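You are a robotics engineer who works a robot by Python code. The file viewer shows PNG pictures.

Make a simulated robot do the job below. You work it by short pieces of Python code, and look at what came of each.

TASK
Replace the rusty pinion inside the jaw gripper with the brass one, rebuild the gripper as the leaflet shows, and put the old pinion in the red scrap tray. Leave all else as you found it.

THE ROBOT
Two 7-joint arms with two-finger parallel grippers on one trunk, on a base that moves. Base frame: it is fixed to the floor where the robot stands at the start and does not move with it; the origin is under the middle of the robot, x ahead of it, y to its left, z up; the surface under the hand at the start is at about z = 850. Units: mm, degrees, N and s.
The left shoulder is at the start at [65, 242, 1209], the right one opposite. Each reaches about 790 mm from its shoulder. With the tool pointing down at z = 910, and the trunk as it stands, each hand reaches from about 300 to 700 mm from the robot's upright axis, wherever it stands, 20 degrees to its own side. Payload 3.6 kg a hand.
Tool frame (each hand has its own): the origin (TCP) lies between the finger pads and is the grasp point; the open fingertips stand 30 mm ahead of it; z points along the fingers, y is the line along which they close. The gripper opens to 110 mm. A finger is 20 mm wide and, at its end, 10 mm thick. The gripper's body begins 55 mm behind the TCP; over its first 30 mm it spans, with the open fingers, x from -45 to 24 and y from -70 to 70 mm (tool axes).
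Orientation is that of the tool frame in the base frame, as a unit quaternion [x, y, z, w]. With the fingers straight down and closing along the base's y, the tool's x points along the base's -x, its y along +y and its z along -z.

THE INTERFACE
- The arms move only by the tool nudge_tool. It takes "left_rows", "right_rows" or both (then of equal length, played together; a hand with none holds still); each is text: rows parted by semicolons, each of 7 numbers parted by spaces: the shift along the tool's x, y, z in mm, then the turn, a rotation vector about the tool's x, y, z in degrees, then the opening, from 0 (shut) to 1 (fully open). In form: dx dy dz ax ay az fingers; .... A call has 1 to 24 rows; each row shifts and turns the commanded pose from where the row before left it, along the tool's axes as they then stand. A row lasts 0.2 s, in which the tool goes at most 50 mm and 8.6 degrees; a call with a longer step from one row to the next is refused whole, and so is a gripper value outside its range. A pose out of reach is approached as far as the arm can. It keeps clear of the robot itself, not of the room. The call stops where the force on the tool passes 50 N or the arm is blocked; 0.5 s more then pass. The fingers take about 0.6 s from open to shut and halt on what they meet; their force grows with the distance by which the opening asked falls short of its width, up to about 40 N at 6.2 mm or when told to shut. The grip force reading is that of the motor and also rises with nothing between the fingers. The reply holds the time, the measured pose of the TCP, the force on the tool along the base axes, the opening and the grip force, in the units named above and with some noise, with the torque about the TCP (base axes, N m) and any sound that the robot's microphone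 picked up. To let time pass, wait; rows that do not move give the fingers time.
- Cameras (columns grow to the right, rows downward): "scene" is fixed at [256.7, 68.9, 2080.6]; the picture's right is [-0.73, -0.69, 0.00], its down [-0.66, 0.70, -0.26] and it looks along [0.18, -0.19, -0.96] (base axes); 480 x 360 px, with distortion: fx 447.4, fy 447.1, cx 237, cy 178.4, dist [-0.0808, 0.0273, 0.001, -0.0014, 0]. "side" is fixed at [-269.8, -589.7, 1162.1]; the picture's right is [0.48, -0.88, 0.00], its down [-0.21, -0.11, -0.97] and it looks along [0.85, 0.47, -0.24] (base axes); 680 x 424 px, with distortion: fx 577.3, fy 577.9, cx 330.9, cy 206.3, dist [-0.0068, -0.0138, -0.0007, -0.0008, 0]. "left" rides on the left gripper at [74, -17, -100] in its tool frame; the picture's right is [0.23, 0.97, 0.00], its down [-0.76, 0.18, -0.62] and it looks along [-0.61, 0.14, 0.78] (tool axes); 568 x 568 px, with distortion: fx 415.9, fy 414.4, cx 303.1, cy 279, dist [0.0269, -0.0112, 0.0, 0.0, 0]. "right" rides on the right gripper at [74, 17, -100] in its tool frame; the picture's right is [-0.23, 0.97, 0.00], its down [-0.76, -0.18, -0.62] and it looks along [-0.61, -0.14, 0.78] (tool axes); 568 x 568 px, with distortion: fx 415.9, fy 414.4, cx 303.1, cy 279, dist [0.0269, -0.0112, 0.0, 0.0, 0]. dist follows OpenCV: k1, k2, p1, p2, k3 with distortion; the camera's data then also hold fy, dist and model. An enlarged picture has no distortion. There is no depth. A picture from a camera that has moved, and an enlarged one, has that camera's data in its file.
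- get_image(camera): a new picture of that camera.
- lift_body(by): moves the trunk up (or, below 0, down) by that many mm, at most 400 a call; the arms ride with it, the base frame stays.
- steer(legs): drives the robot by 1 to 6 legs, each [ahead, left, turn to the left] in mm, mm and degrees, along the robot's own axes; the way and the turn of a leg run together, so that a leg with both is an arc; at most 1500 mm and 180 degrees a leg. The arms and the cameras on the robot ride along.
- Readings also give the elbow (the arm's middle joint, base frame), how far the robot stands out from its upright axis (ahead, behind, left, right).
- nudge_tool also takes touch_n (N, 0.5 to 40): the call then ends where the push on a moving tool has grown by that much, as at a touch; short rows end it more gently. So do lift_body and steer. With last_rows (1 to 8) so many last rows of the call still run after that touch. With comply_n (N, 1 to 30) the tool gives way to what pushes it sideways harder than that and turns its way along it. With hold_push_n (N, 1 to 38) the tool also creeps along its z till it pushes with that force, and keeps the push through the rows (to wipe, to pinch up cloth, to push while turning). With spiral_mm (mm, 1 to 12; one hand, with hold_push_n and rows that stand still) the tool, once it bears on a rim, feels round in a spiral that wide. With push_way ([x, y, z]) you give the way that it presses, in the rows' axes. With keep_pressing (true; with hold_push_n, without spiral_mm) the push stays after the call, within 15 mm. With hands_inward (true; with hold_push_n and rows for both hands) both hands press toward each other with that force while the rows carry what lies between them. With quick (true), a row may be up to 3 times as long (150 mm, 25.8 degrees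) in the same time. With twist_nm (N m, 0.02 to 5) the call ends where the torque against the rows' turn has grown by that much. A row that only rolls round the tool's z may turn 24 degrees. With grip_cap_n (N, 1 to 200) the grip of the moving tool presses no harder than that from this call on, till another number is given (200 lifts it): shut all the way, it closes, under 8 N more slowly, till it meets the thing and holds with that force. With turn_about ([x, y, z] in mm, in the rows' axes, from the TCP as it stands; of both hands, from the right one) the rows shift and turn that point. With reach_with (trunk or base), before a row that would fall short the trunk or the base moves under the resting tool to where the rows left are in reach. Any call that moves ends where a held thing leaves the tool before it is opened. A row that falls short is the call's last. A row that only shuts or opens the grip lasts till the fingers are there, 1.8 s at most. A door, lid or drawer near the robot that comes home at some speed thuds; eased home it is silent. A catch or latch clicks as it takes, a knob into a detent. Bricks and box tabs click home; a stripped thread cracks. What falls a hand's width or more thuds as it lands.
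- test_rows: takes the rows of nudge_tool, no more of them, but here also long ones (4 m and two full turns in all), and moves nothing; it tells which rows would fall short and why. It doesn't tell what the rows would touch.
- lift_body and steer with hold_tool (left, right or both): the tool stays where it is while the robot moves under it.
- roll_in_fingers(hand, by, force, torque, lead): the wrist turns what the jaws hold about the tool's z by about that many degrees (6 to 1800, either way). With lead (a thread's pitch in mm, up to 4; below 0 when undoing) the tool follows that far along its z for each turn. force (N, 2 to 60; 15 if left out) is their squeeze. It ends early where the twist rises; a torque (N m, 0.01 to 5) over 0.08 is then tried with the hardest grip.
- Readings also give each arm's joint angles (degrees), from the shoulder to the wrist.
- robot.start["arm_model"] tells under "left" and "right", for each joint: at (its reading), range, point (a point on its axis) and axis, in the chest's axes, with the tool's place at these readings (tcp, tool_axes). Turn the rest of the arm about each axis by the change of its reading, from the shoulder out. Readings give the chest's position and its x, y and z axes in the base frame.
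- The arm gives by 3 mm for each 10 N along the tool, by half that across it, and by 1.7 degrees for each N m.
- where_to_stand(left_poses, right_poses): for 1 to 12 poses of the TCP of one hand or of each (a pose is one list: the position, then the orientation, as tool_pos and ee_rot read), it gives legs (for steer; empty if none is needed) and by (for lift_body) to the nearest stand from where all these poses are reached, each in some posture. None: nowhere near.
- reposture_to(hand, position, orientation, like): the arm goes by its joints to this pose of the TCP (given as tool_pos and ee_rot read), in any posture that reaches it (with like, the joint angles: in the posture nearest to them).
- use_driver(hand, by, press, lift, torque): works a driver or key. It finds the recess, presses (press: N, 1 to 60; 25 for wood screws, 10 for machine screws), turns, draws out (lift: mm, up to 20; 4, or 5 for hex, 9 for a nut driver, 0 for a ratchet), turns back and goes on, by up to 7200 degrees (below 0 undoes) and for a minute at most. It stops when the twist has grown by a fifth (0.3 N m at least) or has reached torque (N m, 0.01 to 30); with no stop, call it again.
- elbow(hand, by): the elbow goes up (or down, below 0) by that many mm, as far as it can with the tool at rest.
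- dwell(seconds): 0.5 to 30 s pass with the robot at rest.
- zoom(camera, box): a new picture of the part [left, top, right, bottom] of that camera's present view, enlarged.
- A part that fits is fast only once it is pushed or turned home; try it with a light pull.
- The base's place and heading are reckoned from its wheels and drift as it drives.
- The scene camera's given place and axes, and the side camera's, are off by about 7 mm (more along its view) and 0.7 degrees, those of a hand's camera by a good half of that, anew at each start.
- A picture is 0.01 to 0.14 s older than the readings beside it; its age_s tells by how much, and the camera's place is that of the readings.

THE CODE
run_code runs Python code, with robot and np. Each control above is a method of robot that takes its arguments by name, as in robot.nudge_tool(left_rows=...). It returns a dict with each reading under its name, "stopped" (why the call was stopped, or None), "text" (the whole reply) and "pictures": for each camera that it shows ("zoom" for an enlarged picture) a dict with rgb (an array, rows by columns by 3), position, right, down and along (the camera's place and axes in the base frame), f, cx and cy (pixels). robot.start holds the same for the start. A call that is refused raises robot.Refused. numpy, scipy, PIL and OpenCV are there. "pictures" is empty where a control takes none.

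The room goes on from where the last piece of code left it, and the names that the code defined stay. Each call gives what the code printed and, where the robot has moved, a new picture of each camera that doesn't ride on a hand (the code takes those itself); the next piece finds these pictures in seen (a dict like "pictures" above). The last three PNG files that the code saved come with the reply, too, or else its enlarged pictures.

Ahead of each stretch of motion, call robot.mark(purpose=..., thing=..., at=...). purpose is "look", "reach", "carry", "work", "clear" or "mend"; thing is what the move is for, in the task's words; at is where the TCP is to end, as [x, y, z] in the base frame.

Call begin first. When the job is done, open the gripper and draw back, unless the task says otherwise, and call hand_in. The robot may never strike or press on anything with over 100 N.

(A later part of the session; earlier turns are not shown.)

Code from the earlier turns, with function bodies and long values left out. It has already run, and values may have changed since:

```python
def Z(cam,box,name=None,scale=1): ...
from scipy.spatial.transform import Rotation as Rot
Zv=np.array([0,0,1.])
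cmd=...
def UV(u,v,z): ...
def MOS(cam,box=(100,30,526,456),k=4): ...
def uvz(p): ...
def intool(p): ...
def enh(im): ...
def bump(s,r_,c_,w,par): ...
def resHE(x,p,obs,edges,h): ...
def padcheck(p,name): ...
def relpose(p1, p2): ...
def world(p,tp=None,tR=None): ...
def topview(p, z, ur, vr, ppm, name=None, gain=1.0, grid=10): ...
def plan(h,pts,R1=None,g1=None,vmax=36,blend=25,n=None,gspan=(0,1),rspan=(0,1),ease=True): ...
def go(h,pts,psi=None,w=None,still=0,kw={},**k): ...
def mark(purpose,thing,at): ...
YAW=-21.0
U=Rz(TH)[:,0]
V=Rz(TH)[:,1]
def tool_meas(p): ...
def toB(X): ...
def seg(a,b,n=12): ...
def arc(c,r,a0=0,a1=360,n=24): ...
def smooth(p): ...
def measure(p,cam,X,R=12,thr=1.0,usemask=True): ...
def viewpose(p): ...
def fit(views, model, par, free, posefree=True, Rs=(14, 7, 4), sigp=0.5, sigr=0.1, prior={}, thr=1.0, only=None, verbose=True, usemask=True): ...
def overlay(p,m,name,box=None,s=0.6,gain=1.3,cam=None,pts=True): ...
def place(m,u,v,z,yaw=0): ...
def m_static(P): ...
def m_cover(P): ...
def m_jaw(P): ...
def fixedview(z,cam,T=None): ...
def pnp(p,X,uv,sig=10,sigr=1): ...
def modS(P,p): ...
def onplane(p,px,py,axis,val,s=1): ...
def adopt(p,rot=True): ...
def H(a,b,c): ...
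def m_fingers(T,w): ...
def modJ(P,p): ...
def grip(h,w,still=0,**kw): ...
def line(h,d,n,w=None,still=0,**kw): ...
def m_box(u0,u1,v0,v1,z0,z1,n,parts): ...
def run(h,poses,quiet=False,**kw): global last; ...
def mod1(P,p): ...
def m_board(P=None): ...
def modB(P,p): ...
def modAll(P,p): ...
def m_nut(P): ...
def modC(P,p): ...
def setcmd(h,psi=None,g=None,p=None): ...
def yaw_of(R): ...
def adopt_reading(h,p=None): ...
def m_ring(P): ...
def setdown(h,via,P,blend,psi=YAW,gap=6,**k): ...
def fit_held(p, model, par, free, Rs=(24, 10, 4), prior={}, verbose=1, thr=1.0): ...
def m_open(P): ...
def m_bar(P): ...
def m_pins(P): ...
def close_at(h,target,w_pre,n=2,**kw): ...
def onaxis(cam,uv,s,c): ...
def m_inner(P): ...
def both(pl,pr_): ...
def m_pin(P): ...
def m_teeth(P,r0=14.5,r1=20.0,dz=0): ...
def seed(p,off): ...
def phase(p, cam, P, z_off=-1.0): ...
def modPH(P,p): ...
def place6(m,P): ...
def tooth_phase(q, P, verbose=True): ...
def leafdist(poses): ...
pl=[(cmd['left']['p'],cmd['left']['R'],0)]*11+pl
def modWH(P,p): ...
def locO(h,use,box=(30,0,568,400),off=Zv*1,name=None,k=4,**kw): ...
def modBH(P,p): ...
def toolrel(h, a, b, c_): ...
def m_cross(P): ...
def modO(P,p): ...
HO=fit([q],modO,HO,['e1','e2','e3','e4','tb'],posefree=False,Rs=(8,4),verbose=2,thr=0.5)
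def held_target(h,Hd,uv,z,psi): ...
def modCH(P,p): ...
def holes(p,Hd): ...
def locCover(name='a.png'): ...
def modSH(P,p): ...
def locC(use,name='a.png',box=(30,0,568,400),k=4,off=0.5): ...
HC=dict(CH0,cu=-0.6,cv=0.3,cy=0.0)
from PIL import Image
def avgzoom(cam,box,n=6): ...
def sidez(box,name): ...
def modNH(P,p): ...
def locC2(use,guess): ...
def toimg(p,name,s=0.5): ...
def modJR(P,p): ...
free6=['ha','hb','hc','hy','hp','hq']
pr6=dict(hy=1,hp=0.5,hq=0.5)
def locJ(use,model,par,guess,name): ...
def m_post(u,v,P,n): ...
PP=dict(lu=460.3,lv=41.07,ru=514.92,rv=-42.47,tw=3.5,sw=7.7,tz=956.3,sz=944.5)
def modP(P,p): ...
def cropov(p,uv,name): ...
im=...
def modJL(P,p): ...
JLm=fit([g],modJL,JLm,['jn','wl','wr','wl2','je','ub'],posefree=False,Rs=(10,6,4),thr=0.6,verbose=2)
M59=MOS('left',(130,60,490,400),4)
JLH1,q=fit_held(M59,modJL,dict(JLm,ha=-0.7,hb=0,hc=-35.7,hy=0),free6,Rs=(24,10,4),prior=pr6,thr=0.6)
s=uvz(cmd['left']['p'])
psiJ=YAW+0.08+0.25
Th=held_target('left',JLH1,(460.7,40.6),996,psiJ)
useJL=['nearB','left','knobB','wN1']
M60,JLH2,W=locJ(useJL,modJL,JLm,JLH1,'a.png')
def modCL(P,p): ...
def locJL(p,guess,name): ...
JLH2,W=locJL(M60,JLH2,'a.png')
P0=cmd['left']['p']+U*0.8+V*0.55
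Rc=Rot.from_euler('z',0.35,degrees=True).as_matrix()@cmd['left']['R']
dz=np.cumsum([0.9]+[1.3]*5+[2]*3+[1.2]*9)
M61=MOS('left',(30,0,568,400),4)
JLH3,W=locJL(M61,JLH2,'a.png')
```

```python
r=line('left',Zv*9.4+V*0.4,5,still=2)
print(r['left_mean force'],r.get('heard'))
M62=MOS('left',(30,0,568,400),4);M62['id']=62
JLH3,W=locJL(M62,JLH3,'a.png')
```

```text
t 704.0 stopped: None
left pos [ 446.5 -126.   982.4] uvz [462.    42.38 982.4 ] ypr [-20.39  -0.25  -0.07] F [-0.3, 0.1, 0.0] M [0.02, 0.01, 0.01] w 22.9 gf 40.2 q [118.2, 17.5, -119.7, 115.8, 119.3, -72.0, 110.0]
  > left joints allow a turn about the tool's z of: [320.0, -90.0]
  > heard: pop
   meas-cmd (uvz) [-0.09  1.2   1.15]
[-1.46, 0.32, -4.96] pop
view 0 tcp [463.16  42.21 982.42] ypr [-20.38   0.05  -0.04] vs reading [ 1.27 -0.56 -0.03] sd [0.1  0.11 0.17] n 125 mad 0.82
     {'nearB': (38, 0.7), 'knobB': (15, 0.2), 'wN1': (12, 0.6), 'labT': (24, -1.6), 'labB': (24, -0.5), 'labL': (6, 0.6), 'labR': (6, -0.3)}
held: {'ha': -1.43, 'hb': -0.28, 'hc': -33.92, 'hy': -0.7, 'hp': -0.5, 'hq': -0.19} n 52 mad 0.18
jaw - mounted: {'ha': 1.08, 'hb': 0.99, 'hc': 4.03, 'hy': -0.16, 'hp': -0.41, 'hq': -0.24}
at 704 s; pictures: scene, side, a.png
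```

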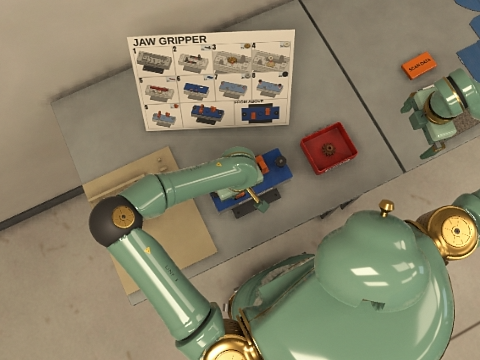

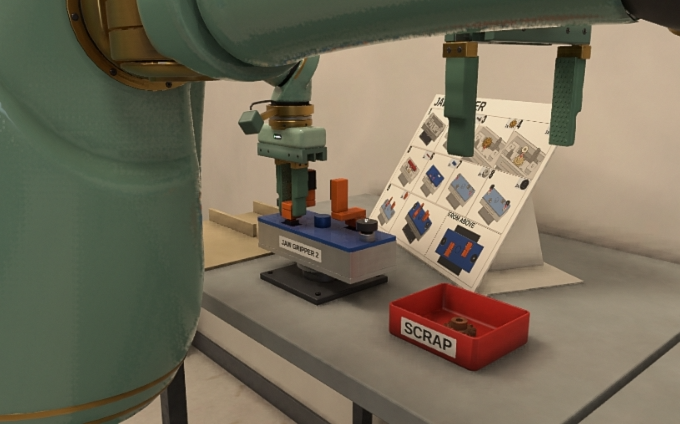

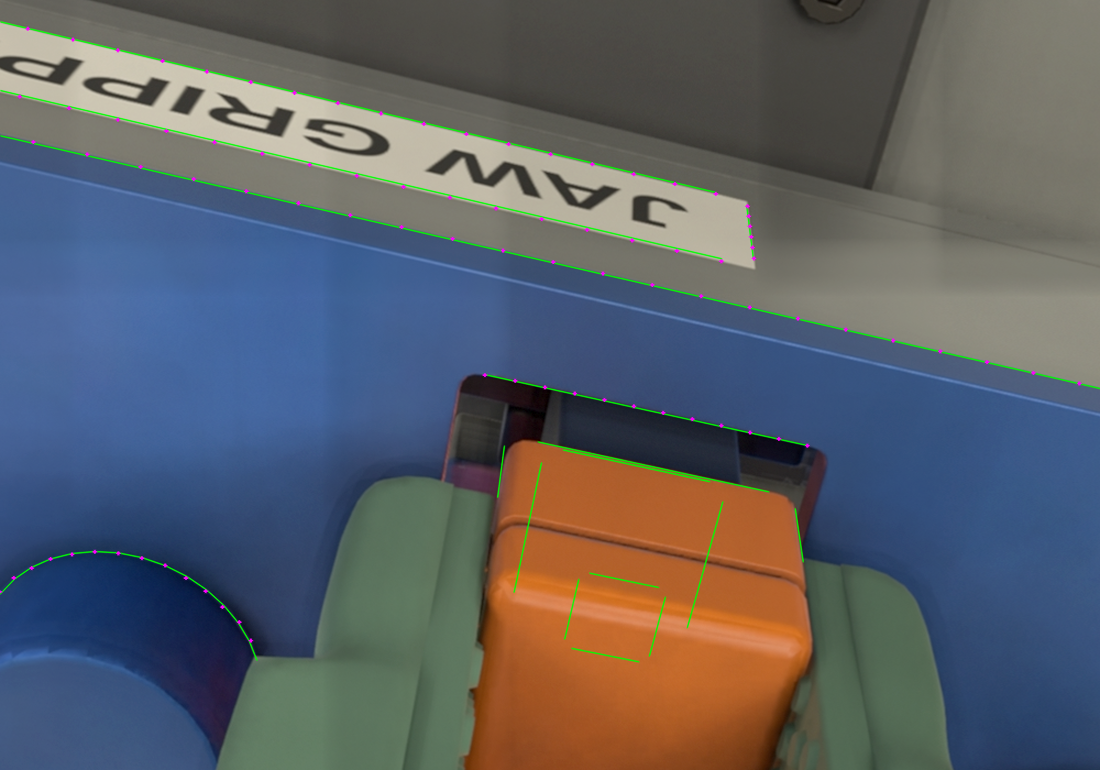

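```python
adopt(M62,rot=False)
mark('mend','left jaw',cmd['left']['p']+Zv*10.5)
r=go('left',[cmd['left']['p']+Zv*10.5],None,n=4)
M63=MOS('left',(30,0,568,400),4);M63['id']=63
JLH3,W=locJL(M63,JLH3,'a.png')
zs=sidez([268,191,316,221],'b.png')
zs=sidez([315,180,395,240],'c.png')
```

```text
t 705.2 stopped: None
left pos [ 445.2 -127.8  991.8] uvz [461.43  40.23 991.8 ] ypr [-20.39  -0.25  -0.07] F [-0.1, -0.3, 0.6] M [-0.05, 0.02, -0.04] w 22.9 gf 40.3 q [119.5, 17.6, -119.1, 115.9, 121.2, -72.7, 109.8]
  > left joints allow a turn about the tool's z of: [330.0, -100.0]
   meas-cmd (uvz) [-1.73 -1.97 -1.12]
view 0 tcp [463.17  41.   992.34] ypr [-20.36   0.04   0.06] vs reading [1.3  0.81 0.24] sd [0.11 0.12 0.17] n 127 mad 0.70
     {'nearB': (39, 0.7), 'knobB': (16, -0.1), 'wN1': (12, 0.4), 'labT': (24, -1.5), 'labB': (24, -0.5), 'labL': (6, 0.3), 'labR': (6, -0.3)}
held: {'ha': -0.99, 'hb': -0.09, 'hc': -34.93, 'hy': -0.47, 'hp': -0.31, 'hq': -0.03} n 52 mad 0.14
jaw - mounted: {'ha': 1.44, 'hb': -0.01, 'hc': 13.11, 'hy': 0.08, 'hp': 0.02, 'hq': -0.05}
f 16294.2
f 8158.4
at 705 s; pictures: scene, side, a.png, b.png, c.png
```

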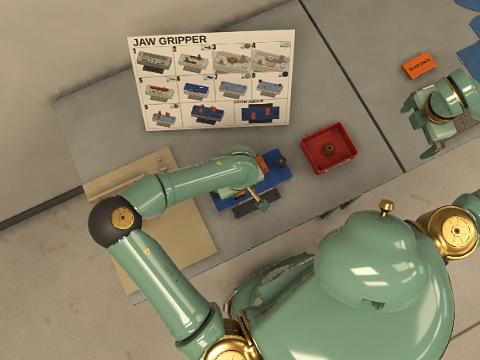

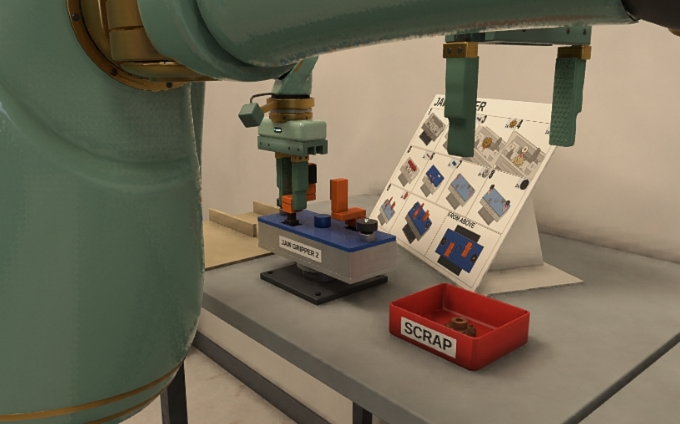

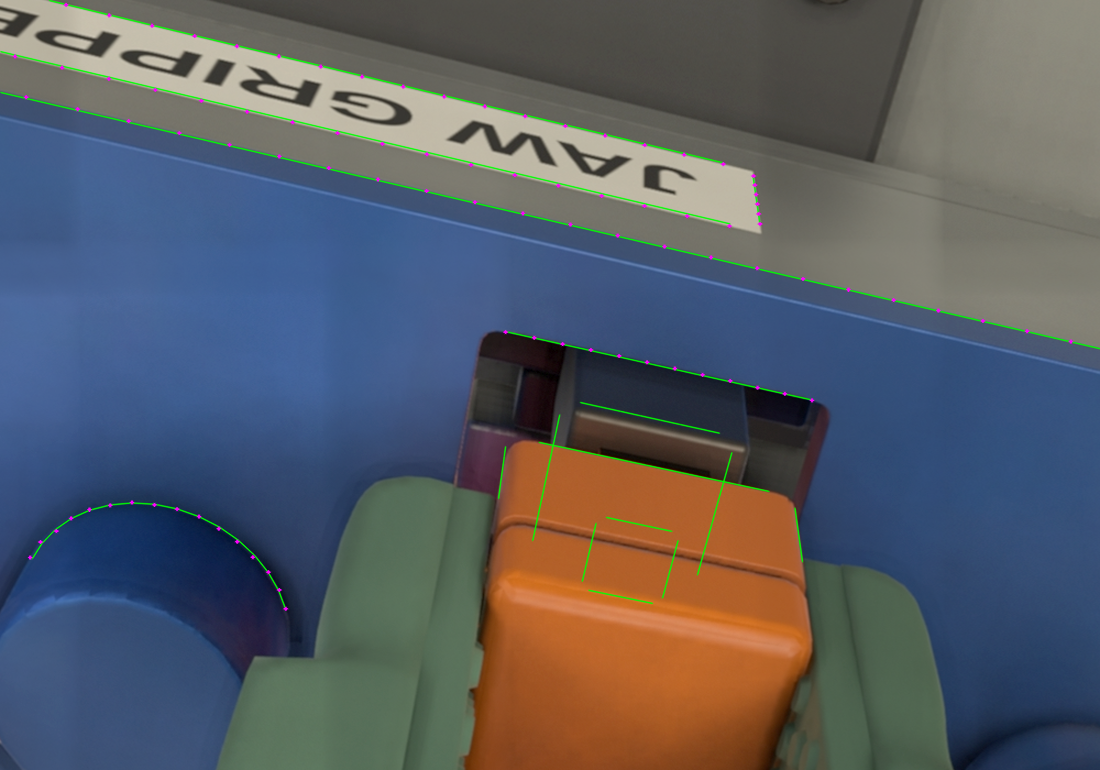

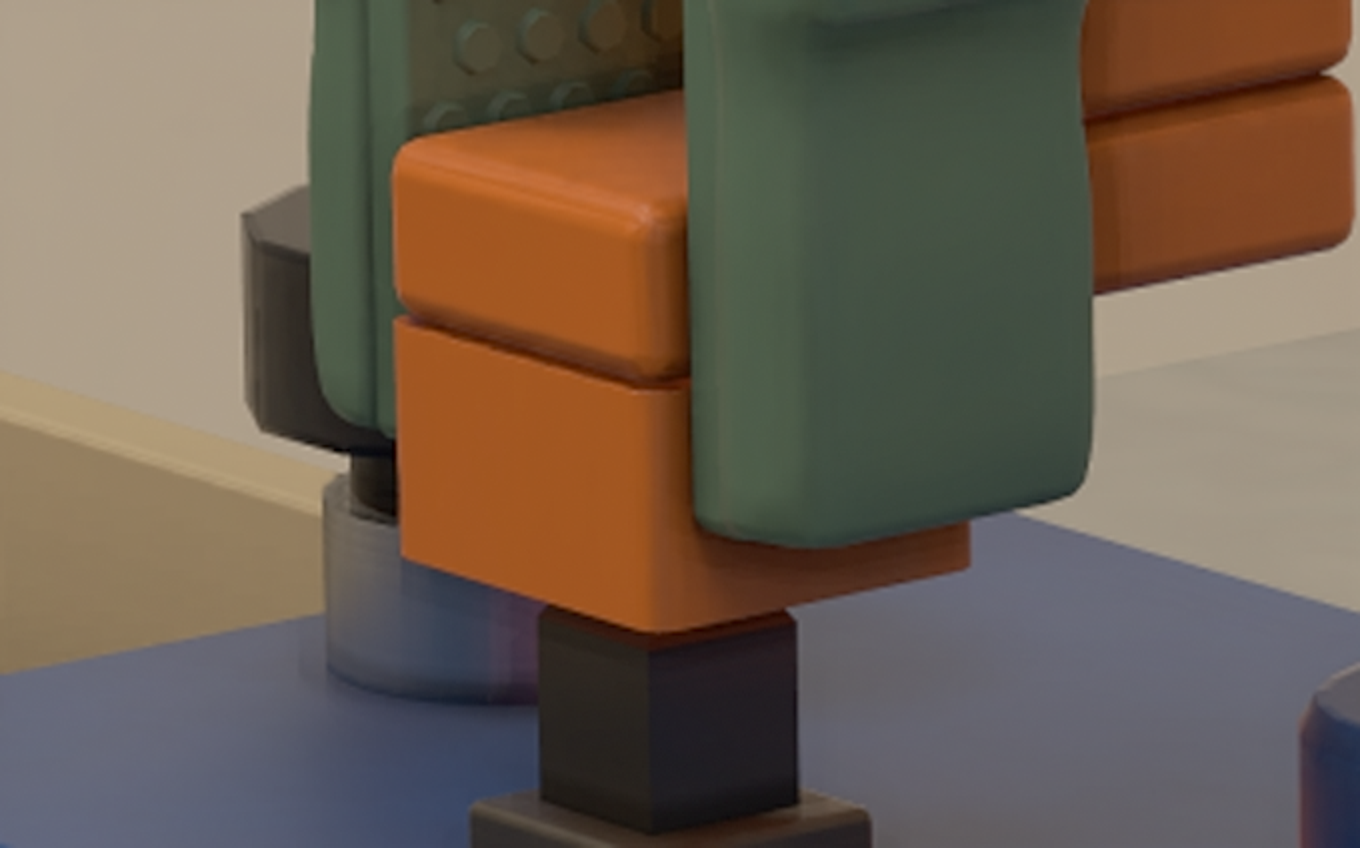

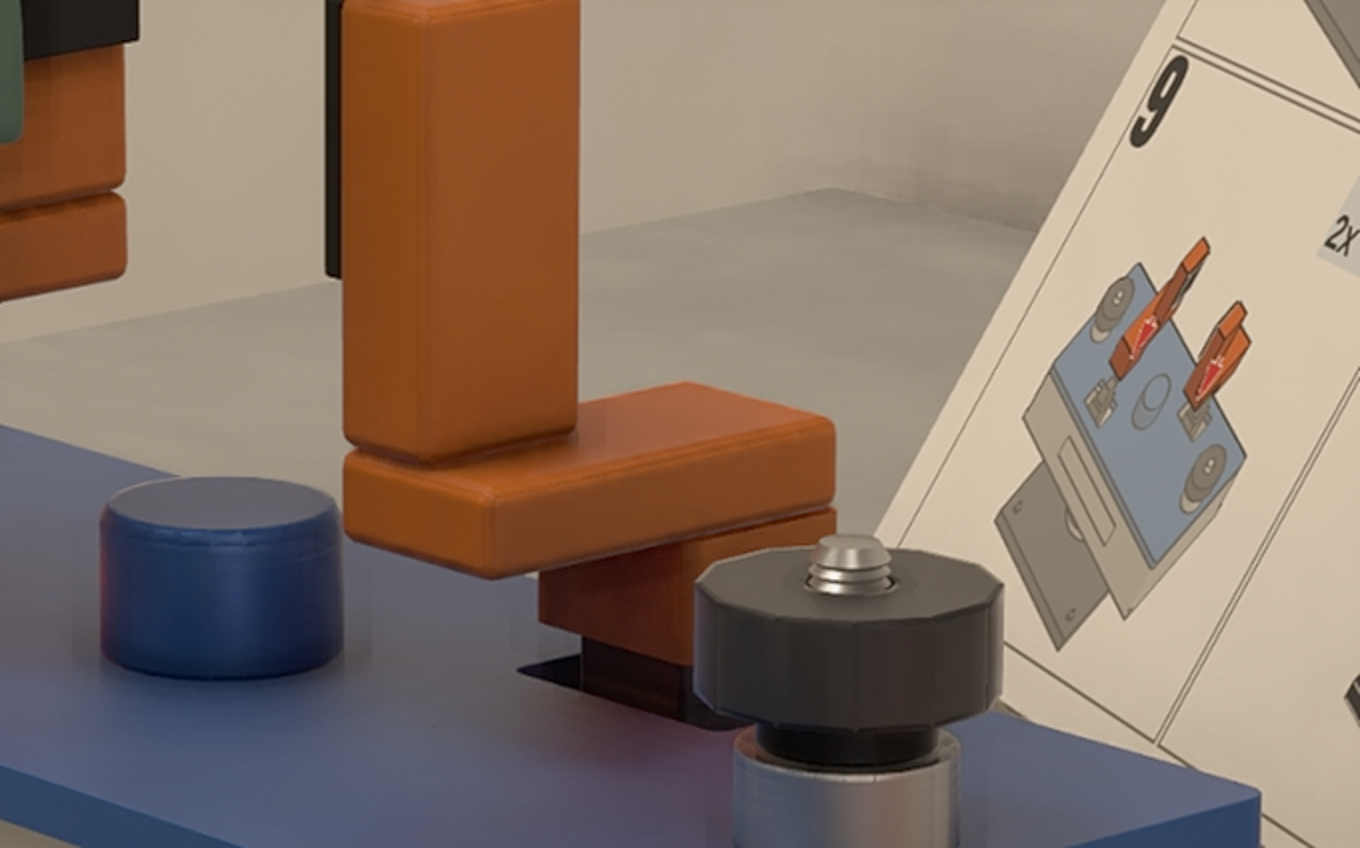

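```python
adopt(M63,rot=False)
P0=cmd['left']['p']-U*0.8+V*0.5;Rc=cmd['left']['R']
mark('mend','left jaw',P0-Zv*13.2)
dz=np.cumsum([0.6]+[1.1]*4+[2]*3+[1.2]*9);print(dz[-1])
r=run('left',[(P0-Zv*d,Rc,0) for d in dz]+[(P0-Zv*dz[-1],Rc,0)]*2,touch_n=32)
print(r['left_mean force'],r.get('heard'))
M64=MOS('left',(30,0,568,400),4);M64['id']=64
JLH3,W=locJL(M64,JLH3,'a.png');print(uvz(cmd['left']['p']))
zs=sidez([268,195,316,225],'b.png')
```

```text
21.799999999999994
t 709.2 stopped: None
left pos [ 446.7 -126.9  978.8] uvz [462.51  41.61 978.8 ] ypr [-20.39  -0.15  -0.21] F [0.8, 3.4, 23.2] M [0.16, 0.21, -0.04] w 22.9 gf 39.8 q [117.7, 17.4, -120.0, 115.5, 118.9, -71.7, 109.8]
  > left joints allow a turn about the tool's z of: [320.0, -90.0]
  > heard: snap
   meas-cmd (uvz) [0.14 0.12 8.26]
[0.79, 3.93, 22.26] snap
view 0 tcp [462.42  42.62 978.91] ypr [-20.43   0.16   0.04] vs reading [ 0.08  0.63 -0.51] sd [0.1  0.1  0.17] n 124 mad 0.75
     {'nearB': (37, 0.9), 'knobB': (15, 0.5), 'wN1': (12, 0.6), 'labT': (24, -1.4), 'labB': (24, -0.6), 'labL': (6, 0.4), 'labR': (6, -0.3)}
held: {'ha': -1.14, 'hb': -0.14, 'hc': -34.59, 'hy': -0.47, 'hp': -0.39, 'hq': -0.06} n 51 mad 0.07
jaw - mounted: {'ha': 0.55, 'hb': 1.58, 'hc': -0.11, 'hy': 0.02, 'hp': -0.12, 'hq': -0.05}
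[462.37  41.5  970.54]
f 16294.2
at 709 s; pictures: scene, side, a.png, b.png
```

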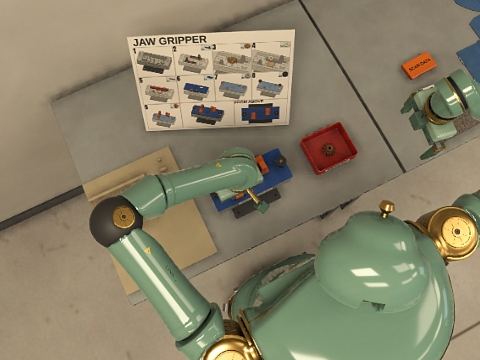

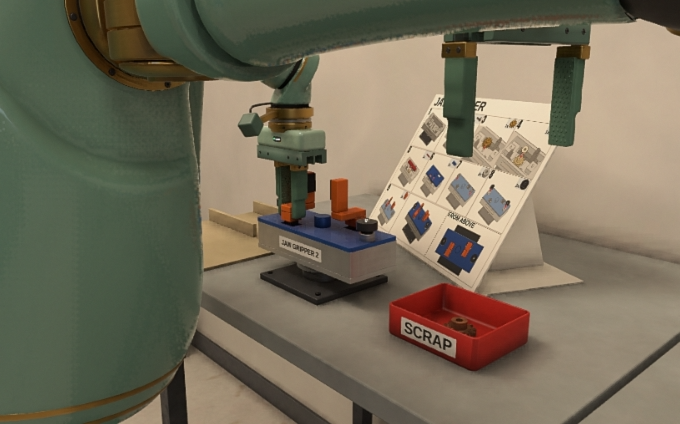

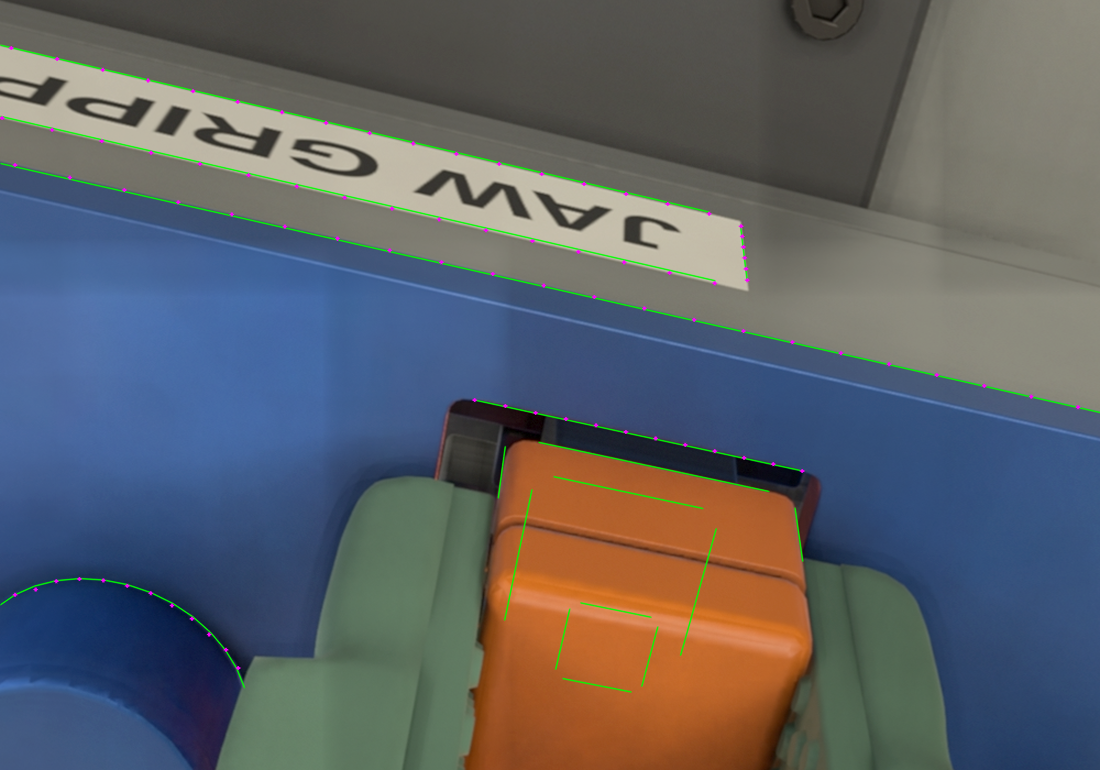

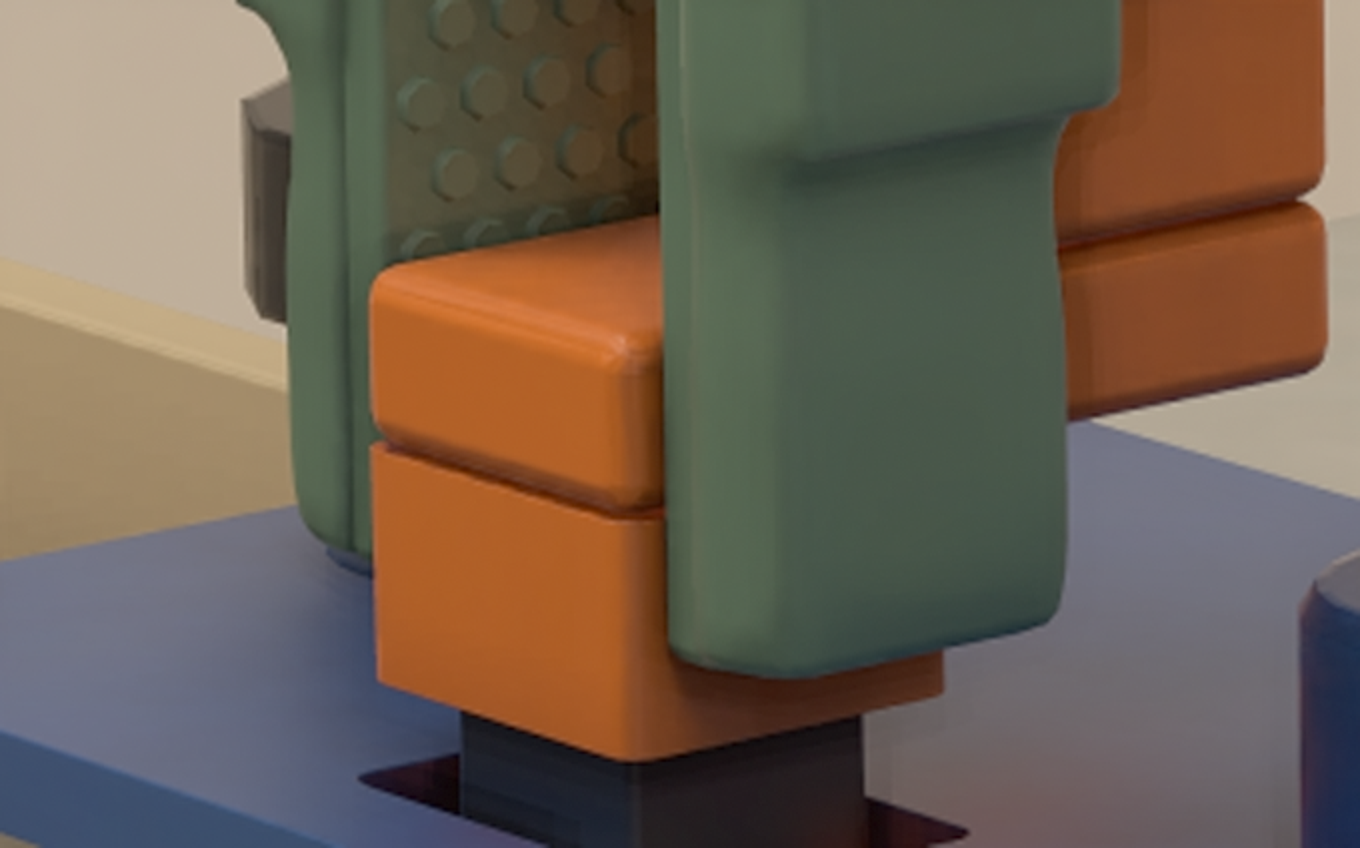

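```python
mark('work','left jaw',UV(462.4,42,979.5))
r=line('left',Zv*7.0+V*0.3,4,still=2)
print(r['left_mean force'],r.get('heard'))
fz=r['left_mean force'][2]
if r.get('heard') is None and fz>-3:
    d=(fz+4.3)/3.2;print('pull by',d)
    r=line('left',Zv*d,2,still=3)
    print(r['left_mean force'],r.get('heard'))
M65=MOS('left',(30,0,568,400),4);M65['id']=65
JLH3,W=locJL(M65,JLH3,'a.png')
zs=sidez([268,195,316,225],'b.png')
```

```text
t 710.5 stopped: None
left pos [ 446.3 -126.8  978.9] uvz [462.1   41.56 978.9 ] ypr [-20.39  -0.27  -0.19] F [0.9, -0.7, 2.8] M [-0.01, -0.01, -0.06] w 22.9 gf 40.4 q [117.9, 17.5, -120.1, 116.1, 118.5, -71.5, 110.3]
  > left joints allow a turn about the tool's z of: [320.0, -90.0]
   meas-cmd (uvz) [-0.27 -0.23  1.36]
[-0.14, -0.48, 2.99] None
pull by 2.2781249999999997
t 711.6 stopped: None
left pos [ 446.7 -127.   979. ] uvz [462.54  41.52 979.  ] ypr [-20.28  -0.11   0.02] F [-0.3, -0.3, -1.5] M [0.03, 0.04, 0.01] w 22.9 gf 39.7 q [117.9, 17.4, -120.0, 115.9, 118.8, -71.7, 110.2]
  > left joints allow a turn about the tool's z of: [320.0, -90.0]
   meas-cmd (uvz) [ 0.18 -0.28 -0.82]
[-0.36, -0.09, -2.15] None
view 0 tcp [462.49  42.38 979.18] ypr [-20.37   0.11   0.18] vs reading [ 0.17  0.39 -0.43] sd [0.1  0.1  0.17] n 124 mad 0.70
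     {'nearB': (37, 0.9), 'knobB': (15, 0.6), 'wN1': (12, 0.5), 'labT': (24, -1.5), 'labB': (24, -0.4), 'labL': (6, 0.3), 'labR': (6, -0.3)}
held: {'ha': -1.11, 'hb': -0.14, 'hc': -34.64, 'hy': -0.46, 'hp': -0.44, 'hq': -0.05} n 51 mad 0.05
jaw - mounted: {'ha': 0.63, 'hb': 1.41, 'hc': 0.19, 'hy': 0.08, 'hp': -0.12, 'hq': 0.07}
f 16294.2
at 712 s; pictures: scene, side, a.png, b.png
```

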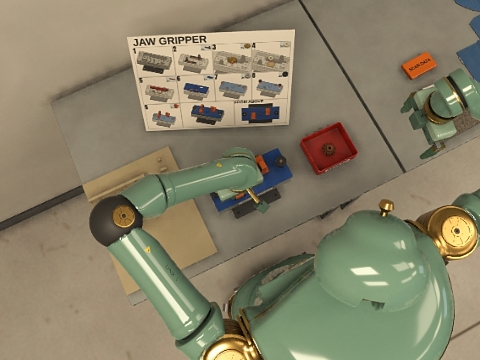

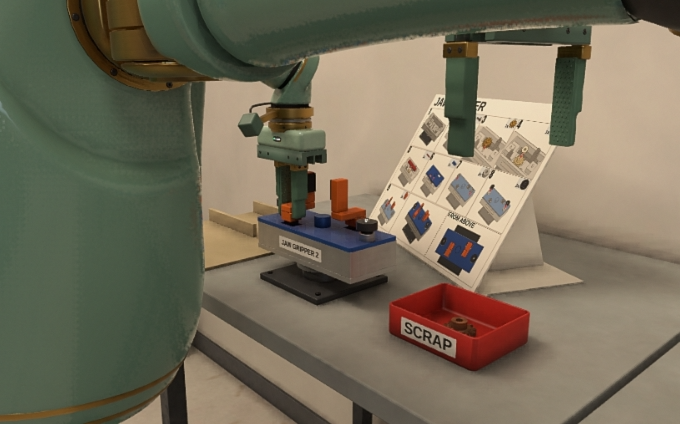

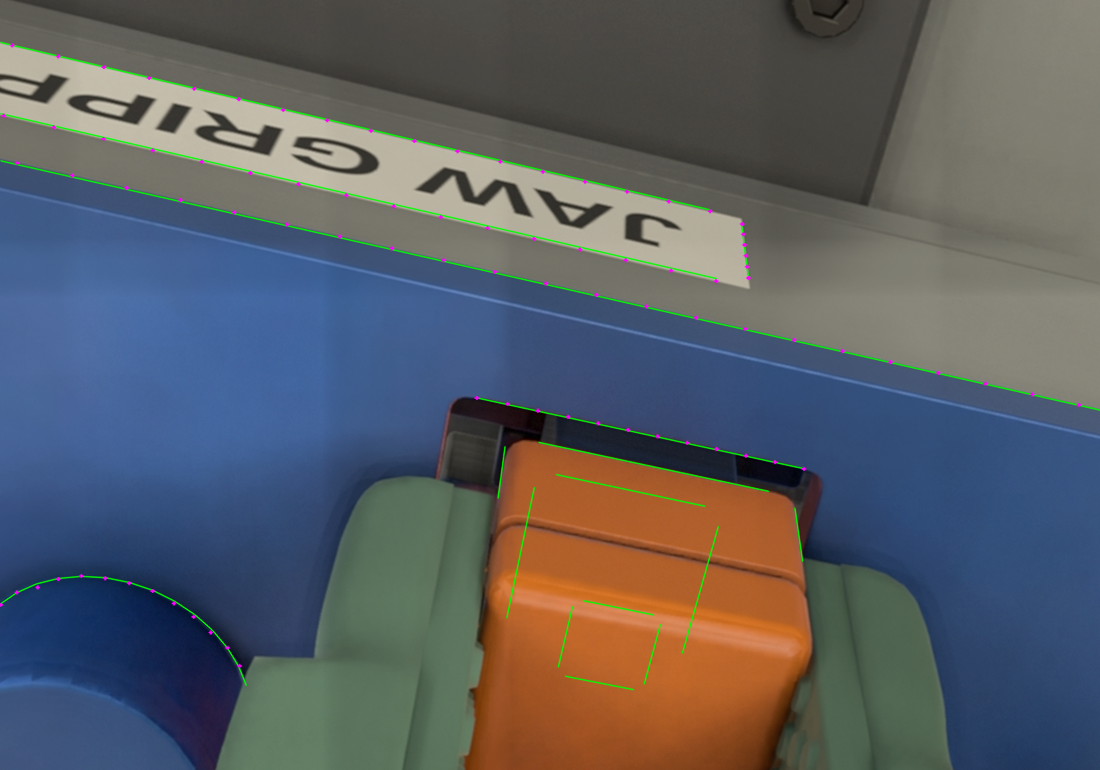

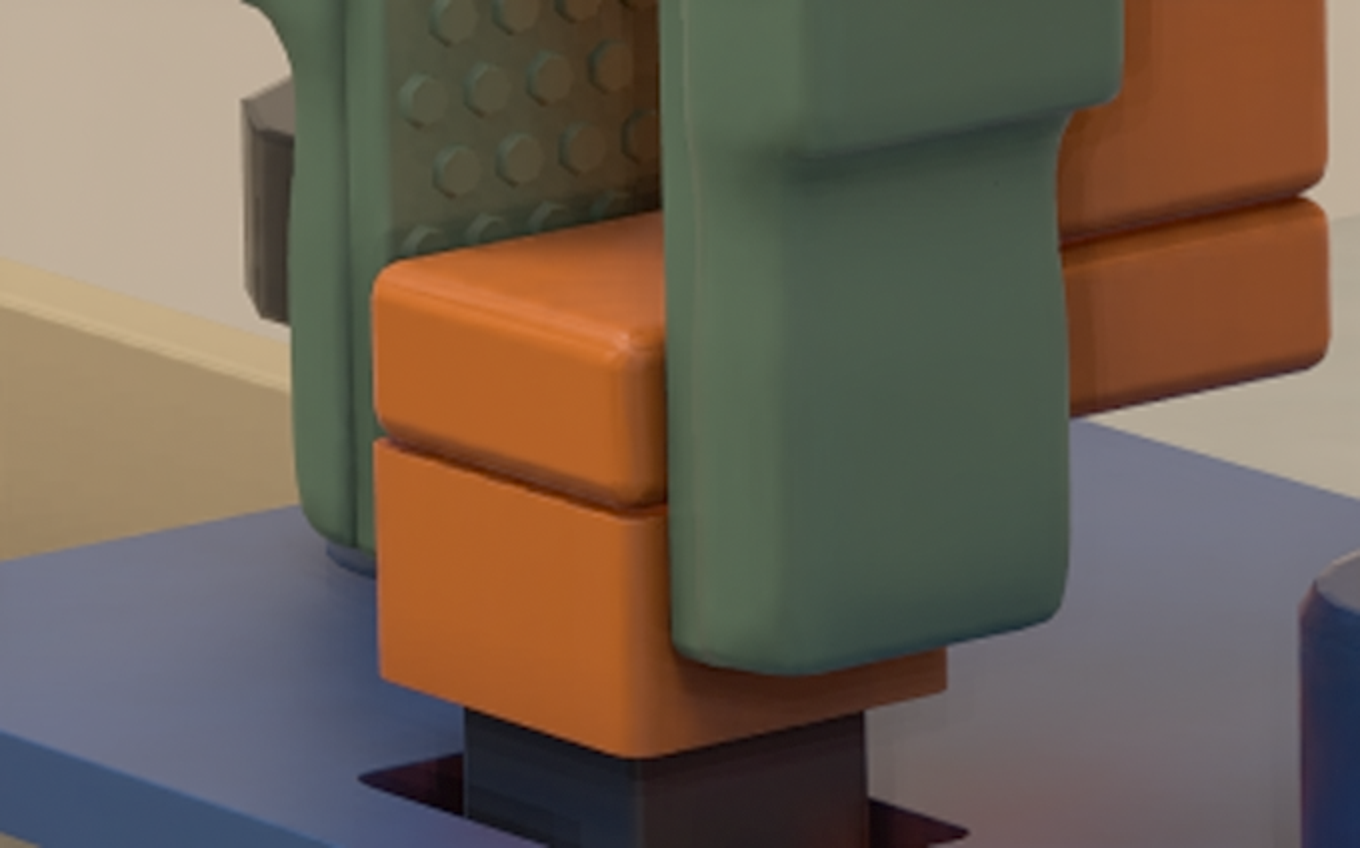

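```python
r=line('left',Zv*0.7,1,still=3)
print(r['left_mean force'],r.get('heard'))
zs=sidez([268,195,316,225],'b.png')
```

```text
t 712.5 stopped: None
left pos [ 446.5 -126.4  977.4] uvz [462.14  42.01 977.4 ] ypr [-20.39  -0.09   0.13] F [-0.8, 0.9, -4.4] M [0.08, 0.07, -0.01] w 22.9 gf 39.7 q [117.9, 17.3, -120.0, 115.7, 119.1, -71.8, 110.0]
  > left joints allow a turn about the tool's z of: [320.0, -90.0]
   meas-cmd (uvz) [-0.23  0.21 -3.12]
[-0.97, 0.1, -4.22] None
f 16294.2
at 713 s; pictures: scene, side, b.png
```

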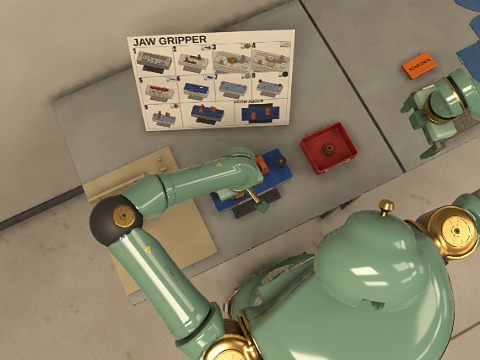

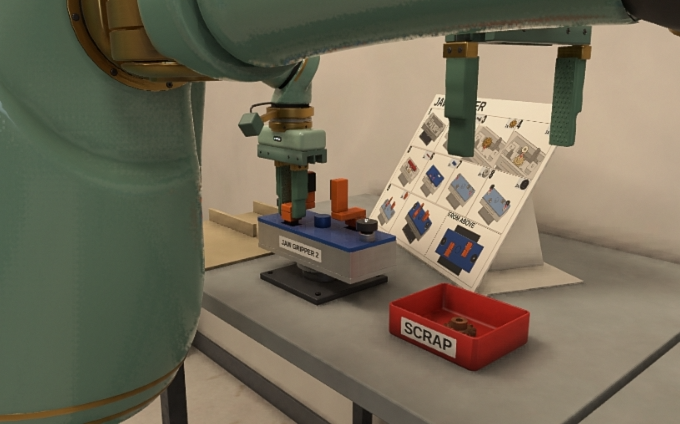

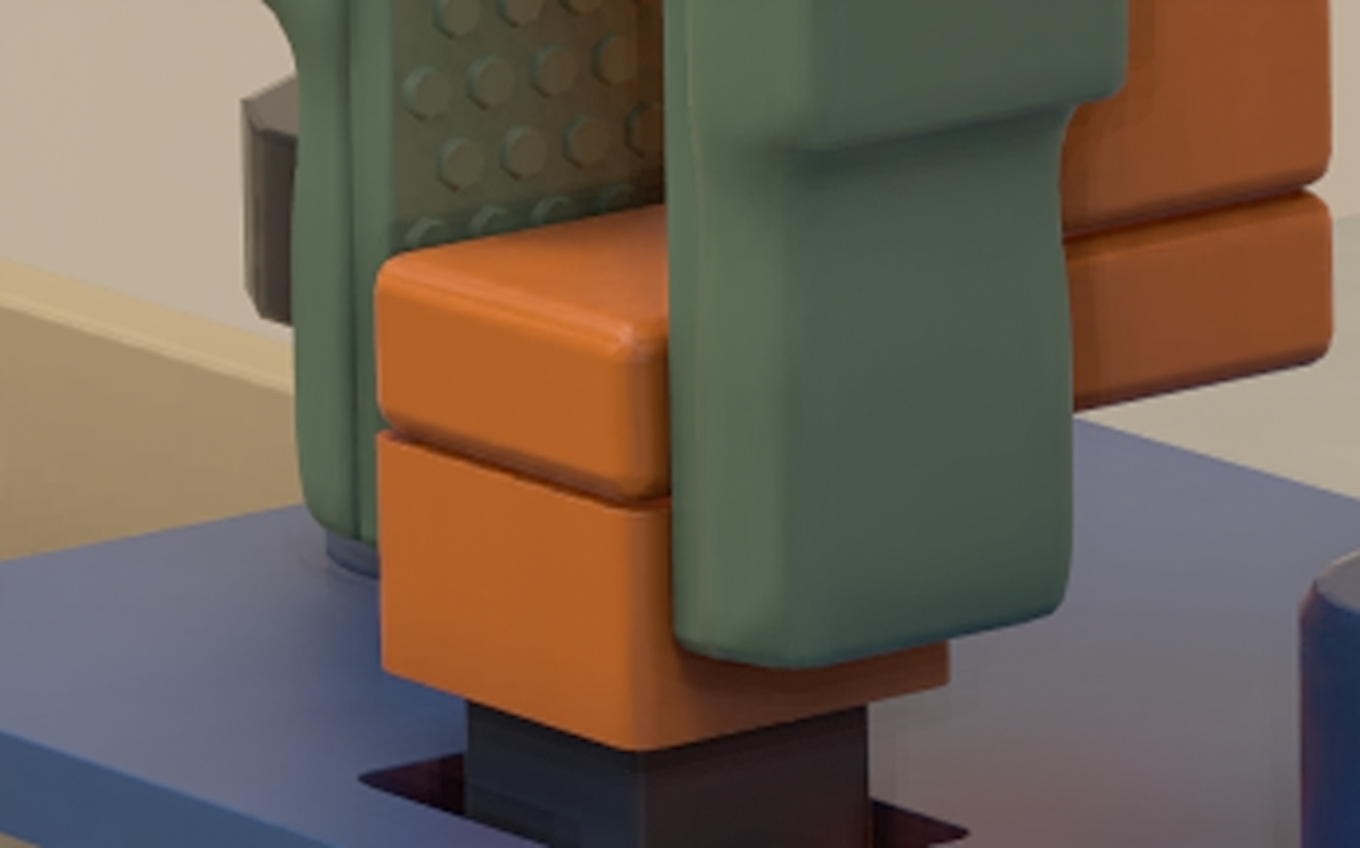

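```python
t=uvz(cmd['left']['p']);End=UV(425,200,1120)
mark('clear','left jaw',End)
grip('left',38)
r=go('left',[UV(t[0]-12,t[1],1060),End],YAW,110,blend=25,gspan=(0.4,0.9))
print(r.get('heard'))
zs=sidez([250,170,405,267],'a.png')
Z('scene',[190,105,370,240],'b.png')
zs=sidez([385,275,535,375],'c.png')
```

```text
t 713.1 stopped: None
left pos [ 446.6 -124.8  979.6] uvz [461.66  43.54 979.6 ] ypr [-20.39  -0.09   0.13] F [-0.4, -0.1, 0.7] M [0.02, -0.02, 0.01] w 38.0 gf 0.1 q [118.0, 17.4, -120.0, 115.8, 119.2, -71.9, 110.0]
  > left joints allow a turn about the tool's z of: [320.0, -90.0]
   meas-cmd (uvz) [-0.71  1.74 -0.92]
t 715.6 stopped: None
left pos [ 468.7   35.4 1120.5] uvz [ 424.88  201.02 1120.5 ] ypr [-20.73  -0.25  -0.07] F [-0.5, -0.4, 0.0] M [0.01, 0.01, 0.02] w 110.1 gf 0.0 q [143.1, 52.2, -120.5, 131.2, 143.7, -94.6, 96.5]
  > left joints allow a turn about the tool's z of: [310.0, -90.0]
   meas-cmd (uvz) [-0.12  1.02  0.5 ]
None
f 5042.8
f 4866.4
at 716 s; pictures: scene, side, a.png, b.png, c.png
```

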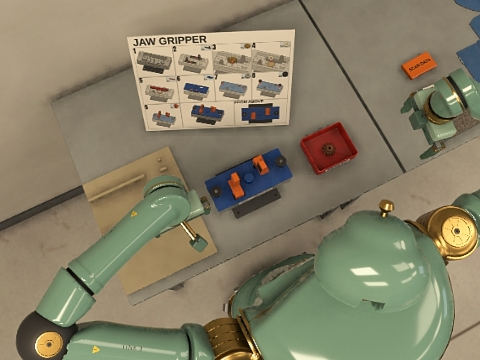

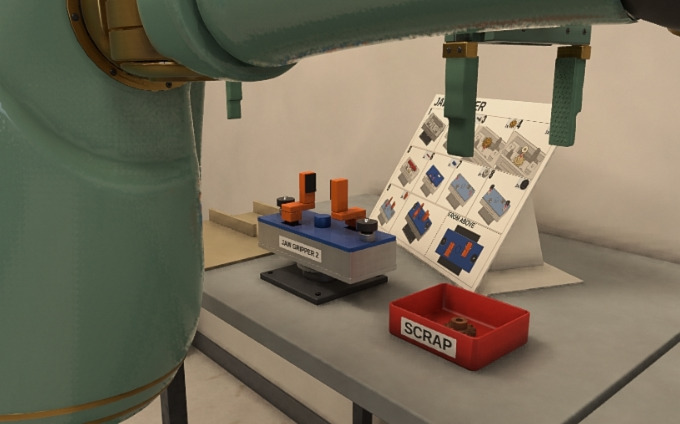

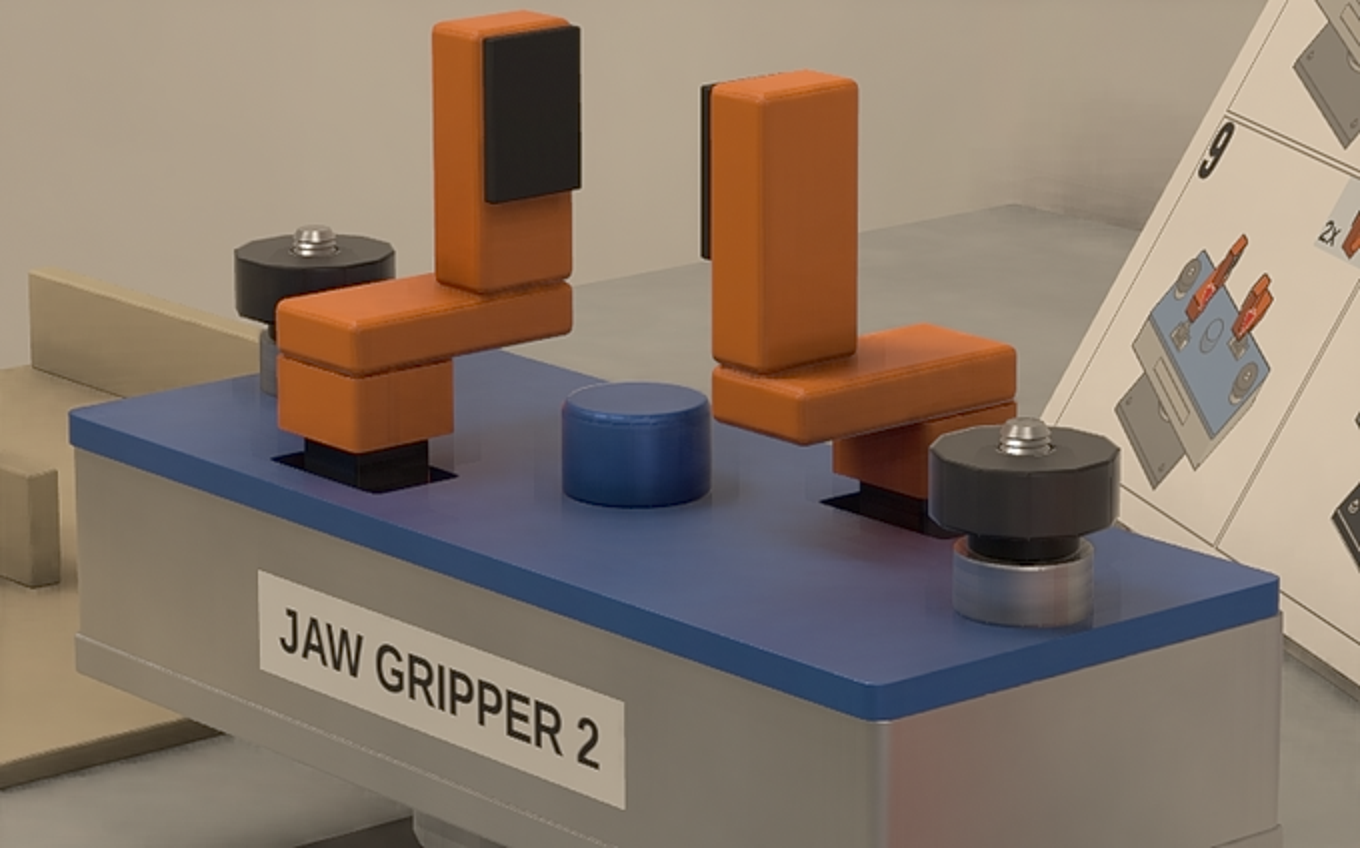

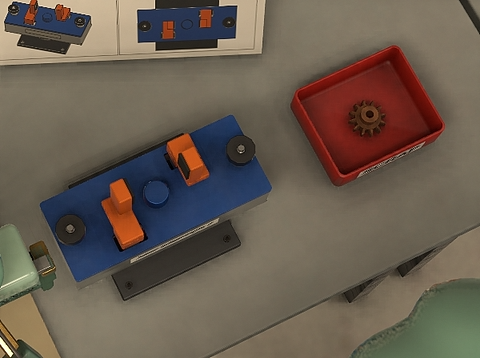

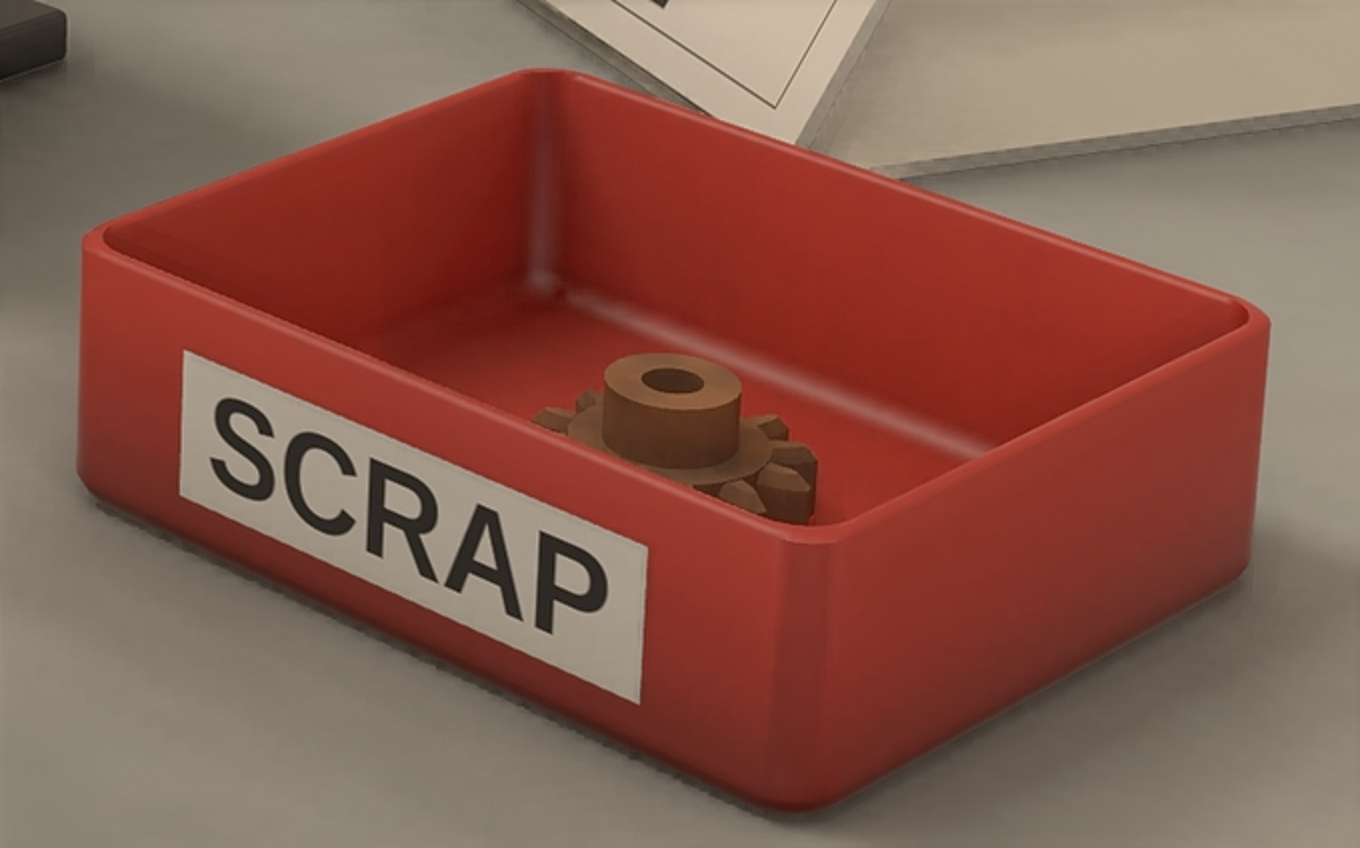

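```python
a=robot.start['pictures']['scene']['rgb'];b=robot.get_image(camera='scene')['pictures']['scene']['rgb']
Image.fromarray(np.hstack([a,b]).astype(np.uint8)).resize((1920,720),Image.LANCZOS).save('a.png')
pl=MOS('scene',(120,20,302,138),6);toimg(pl,'b.png',1.3)
im=robot.get_image(camera='left')['pictures']['left']['rgb'];Image.fromarray(im.astype(np.uint8)).resize((900,900),Image.LANCZOS).save('c.png')
```

```text
Traceback (most recent call last):
  File "code167", line 3, in <module>
    pl=MOS('scene',(120,20,302,138),6);toimg(pl,'b.png',1.3)
  File "code15", line 4, in MOS
    W={'left':568,'right':568}[cam]
      ~~~~~~~~~~~~~~~~~~~~~~~~^^^^^
KeyError: 'scene'
at 716 s; pictures: a.png
```

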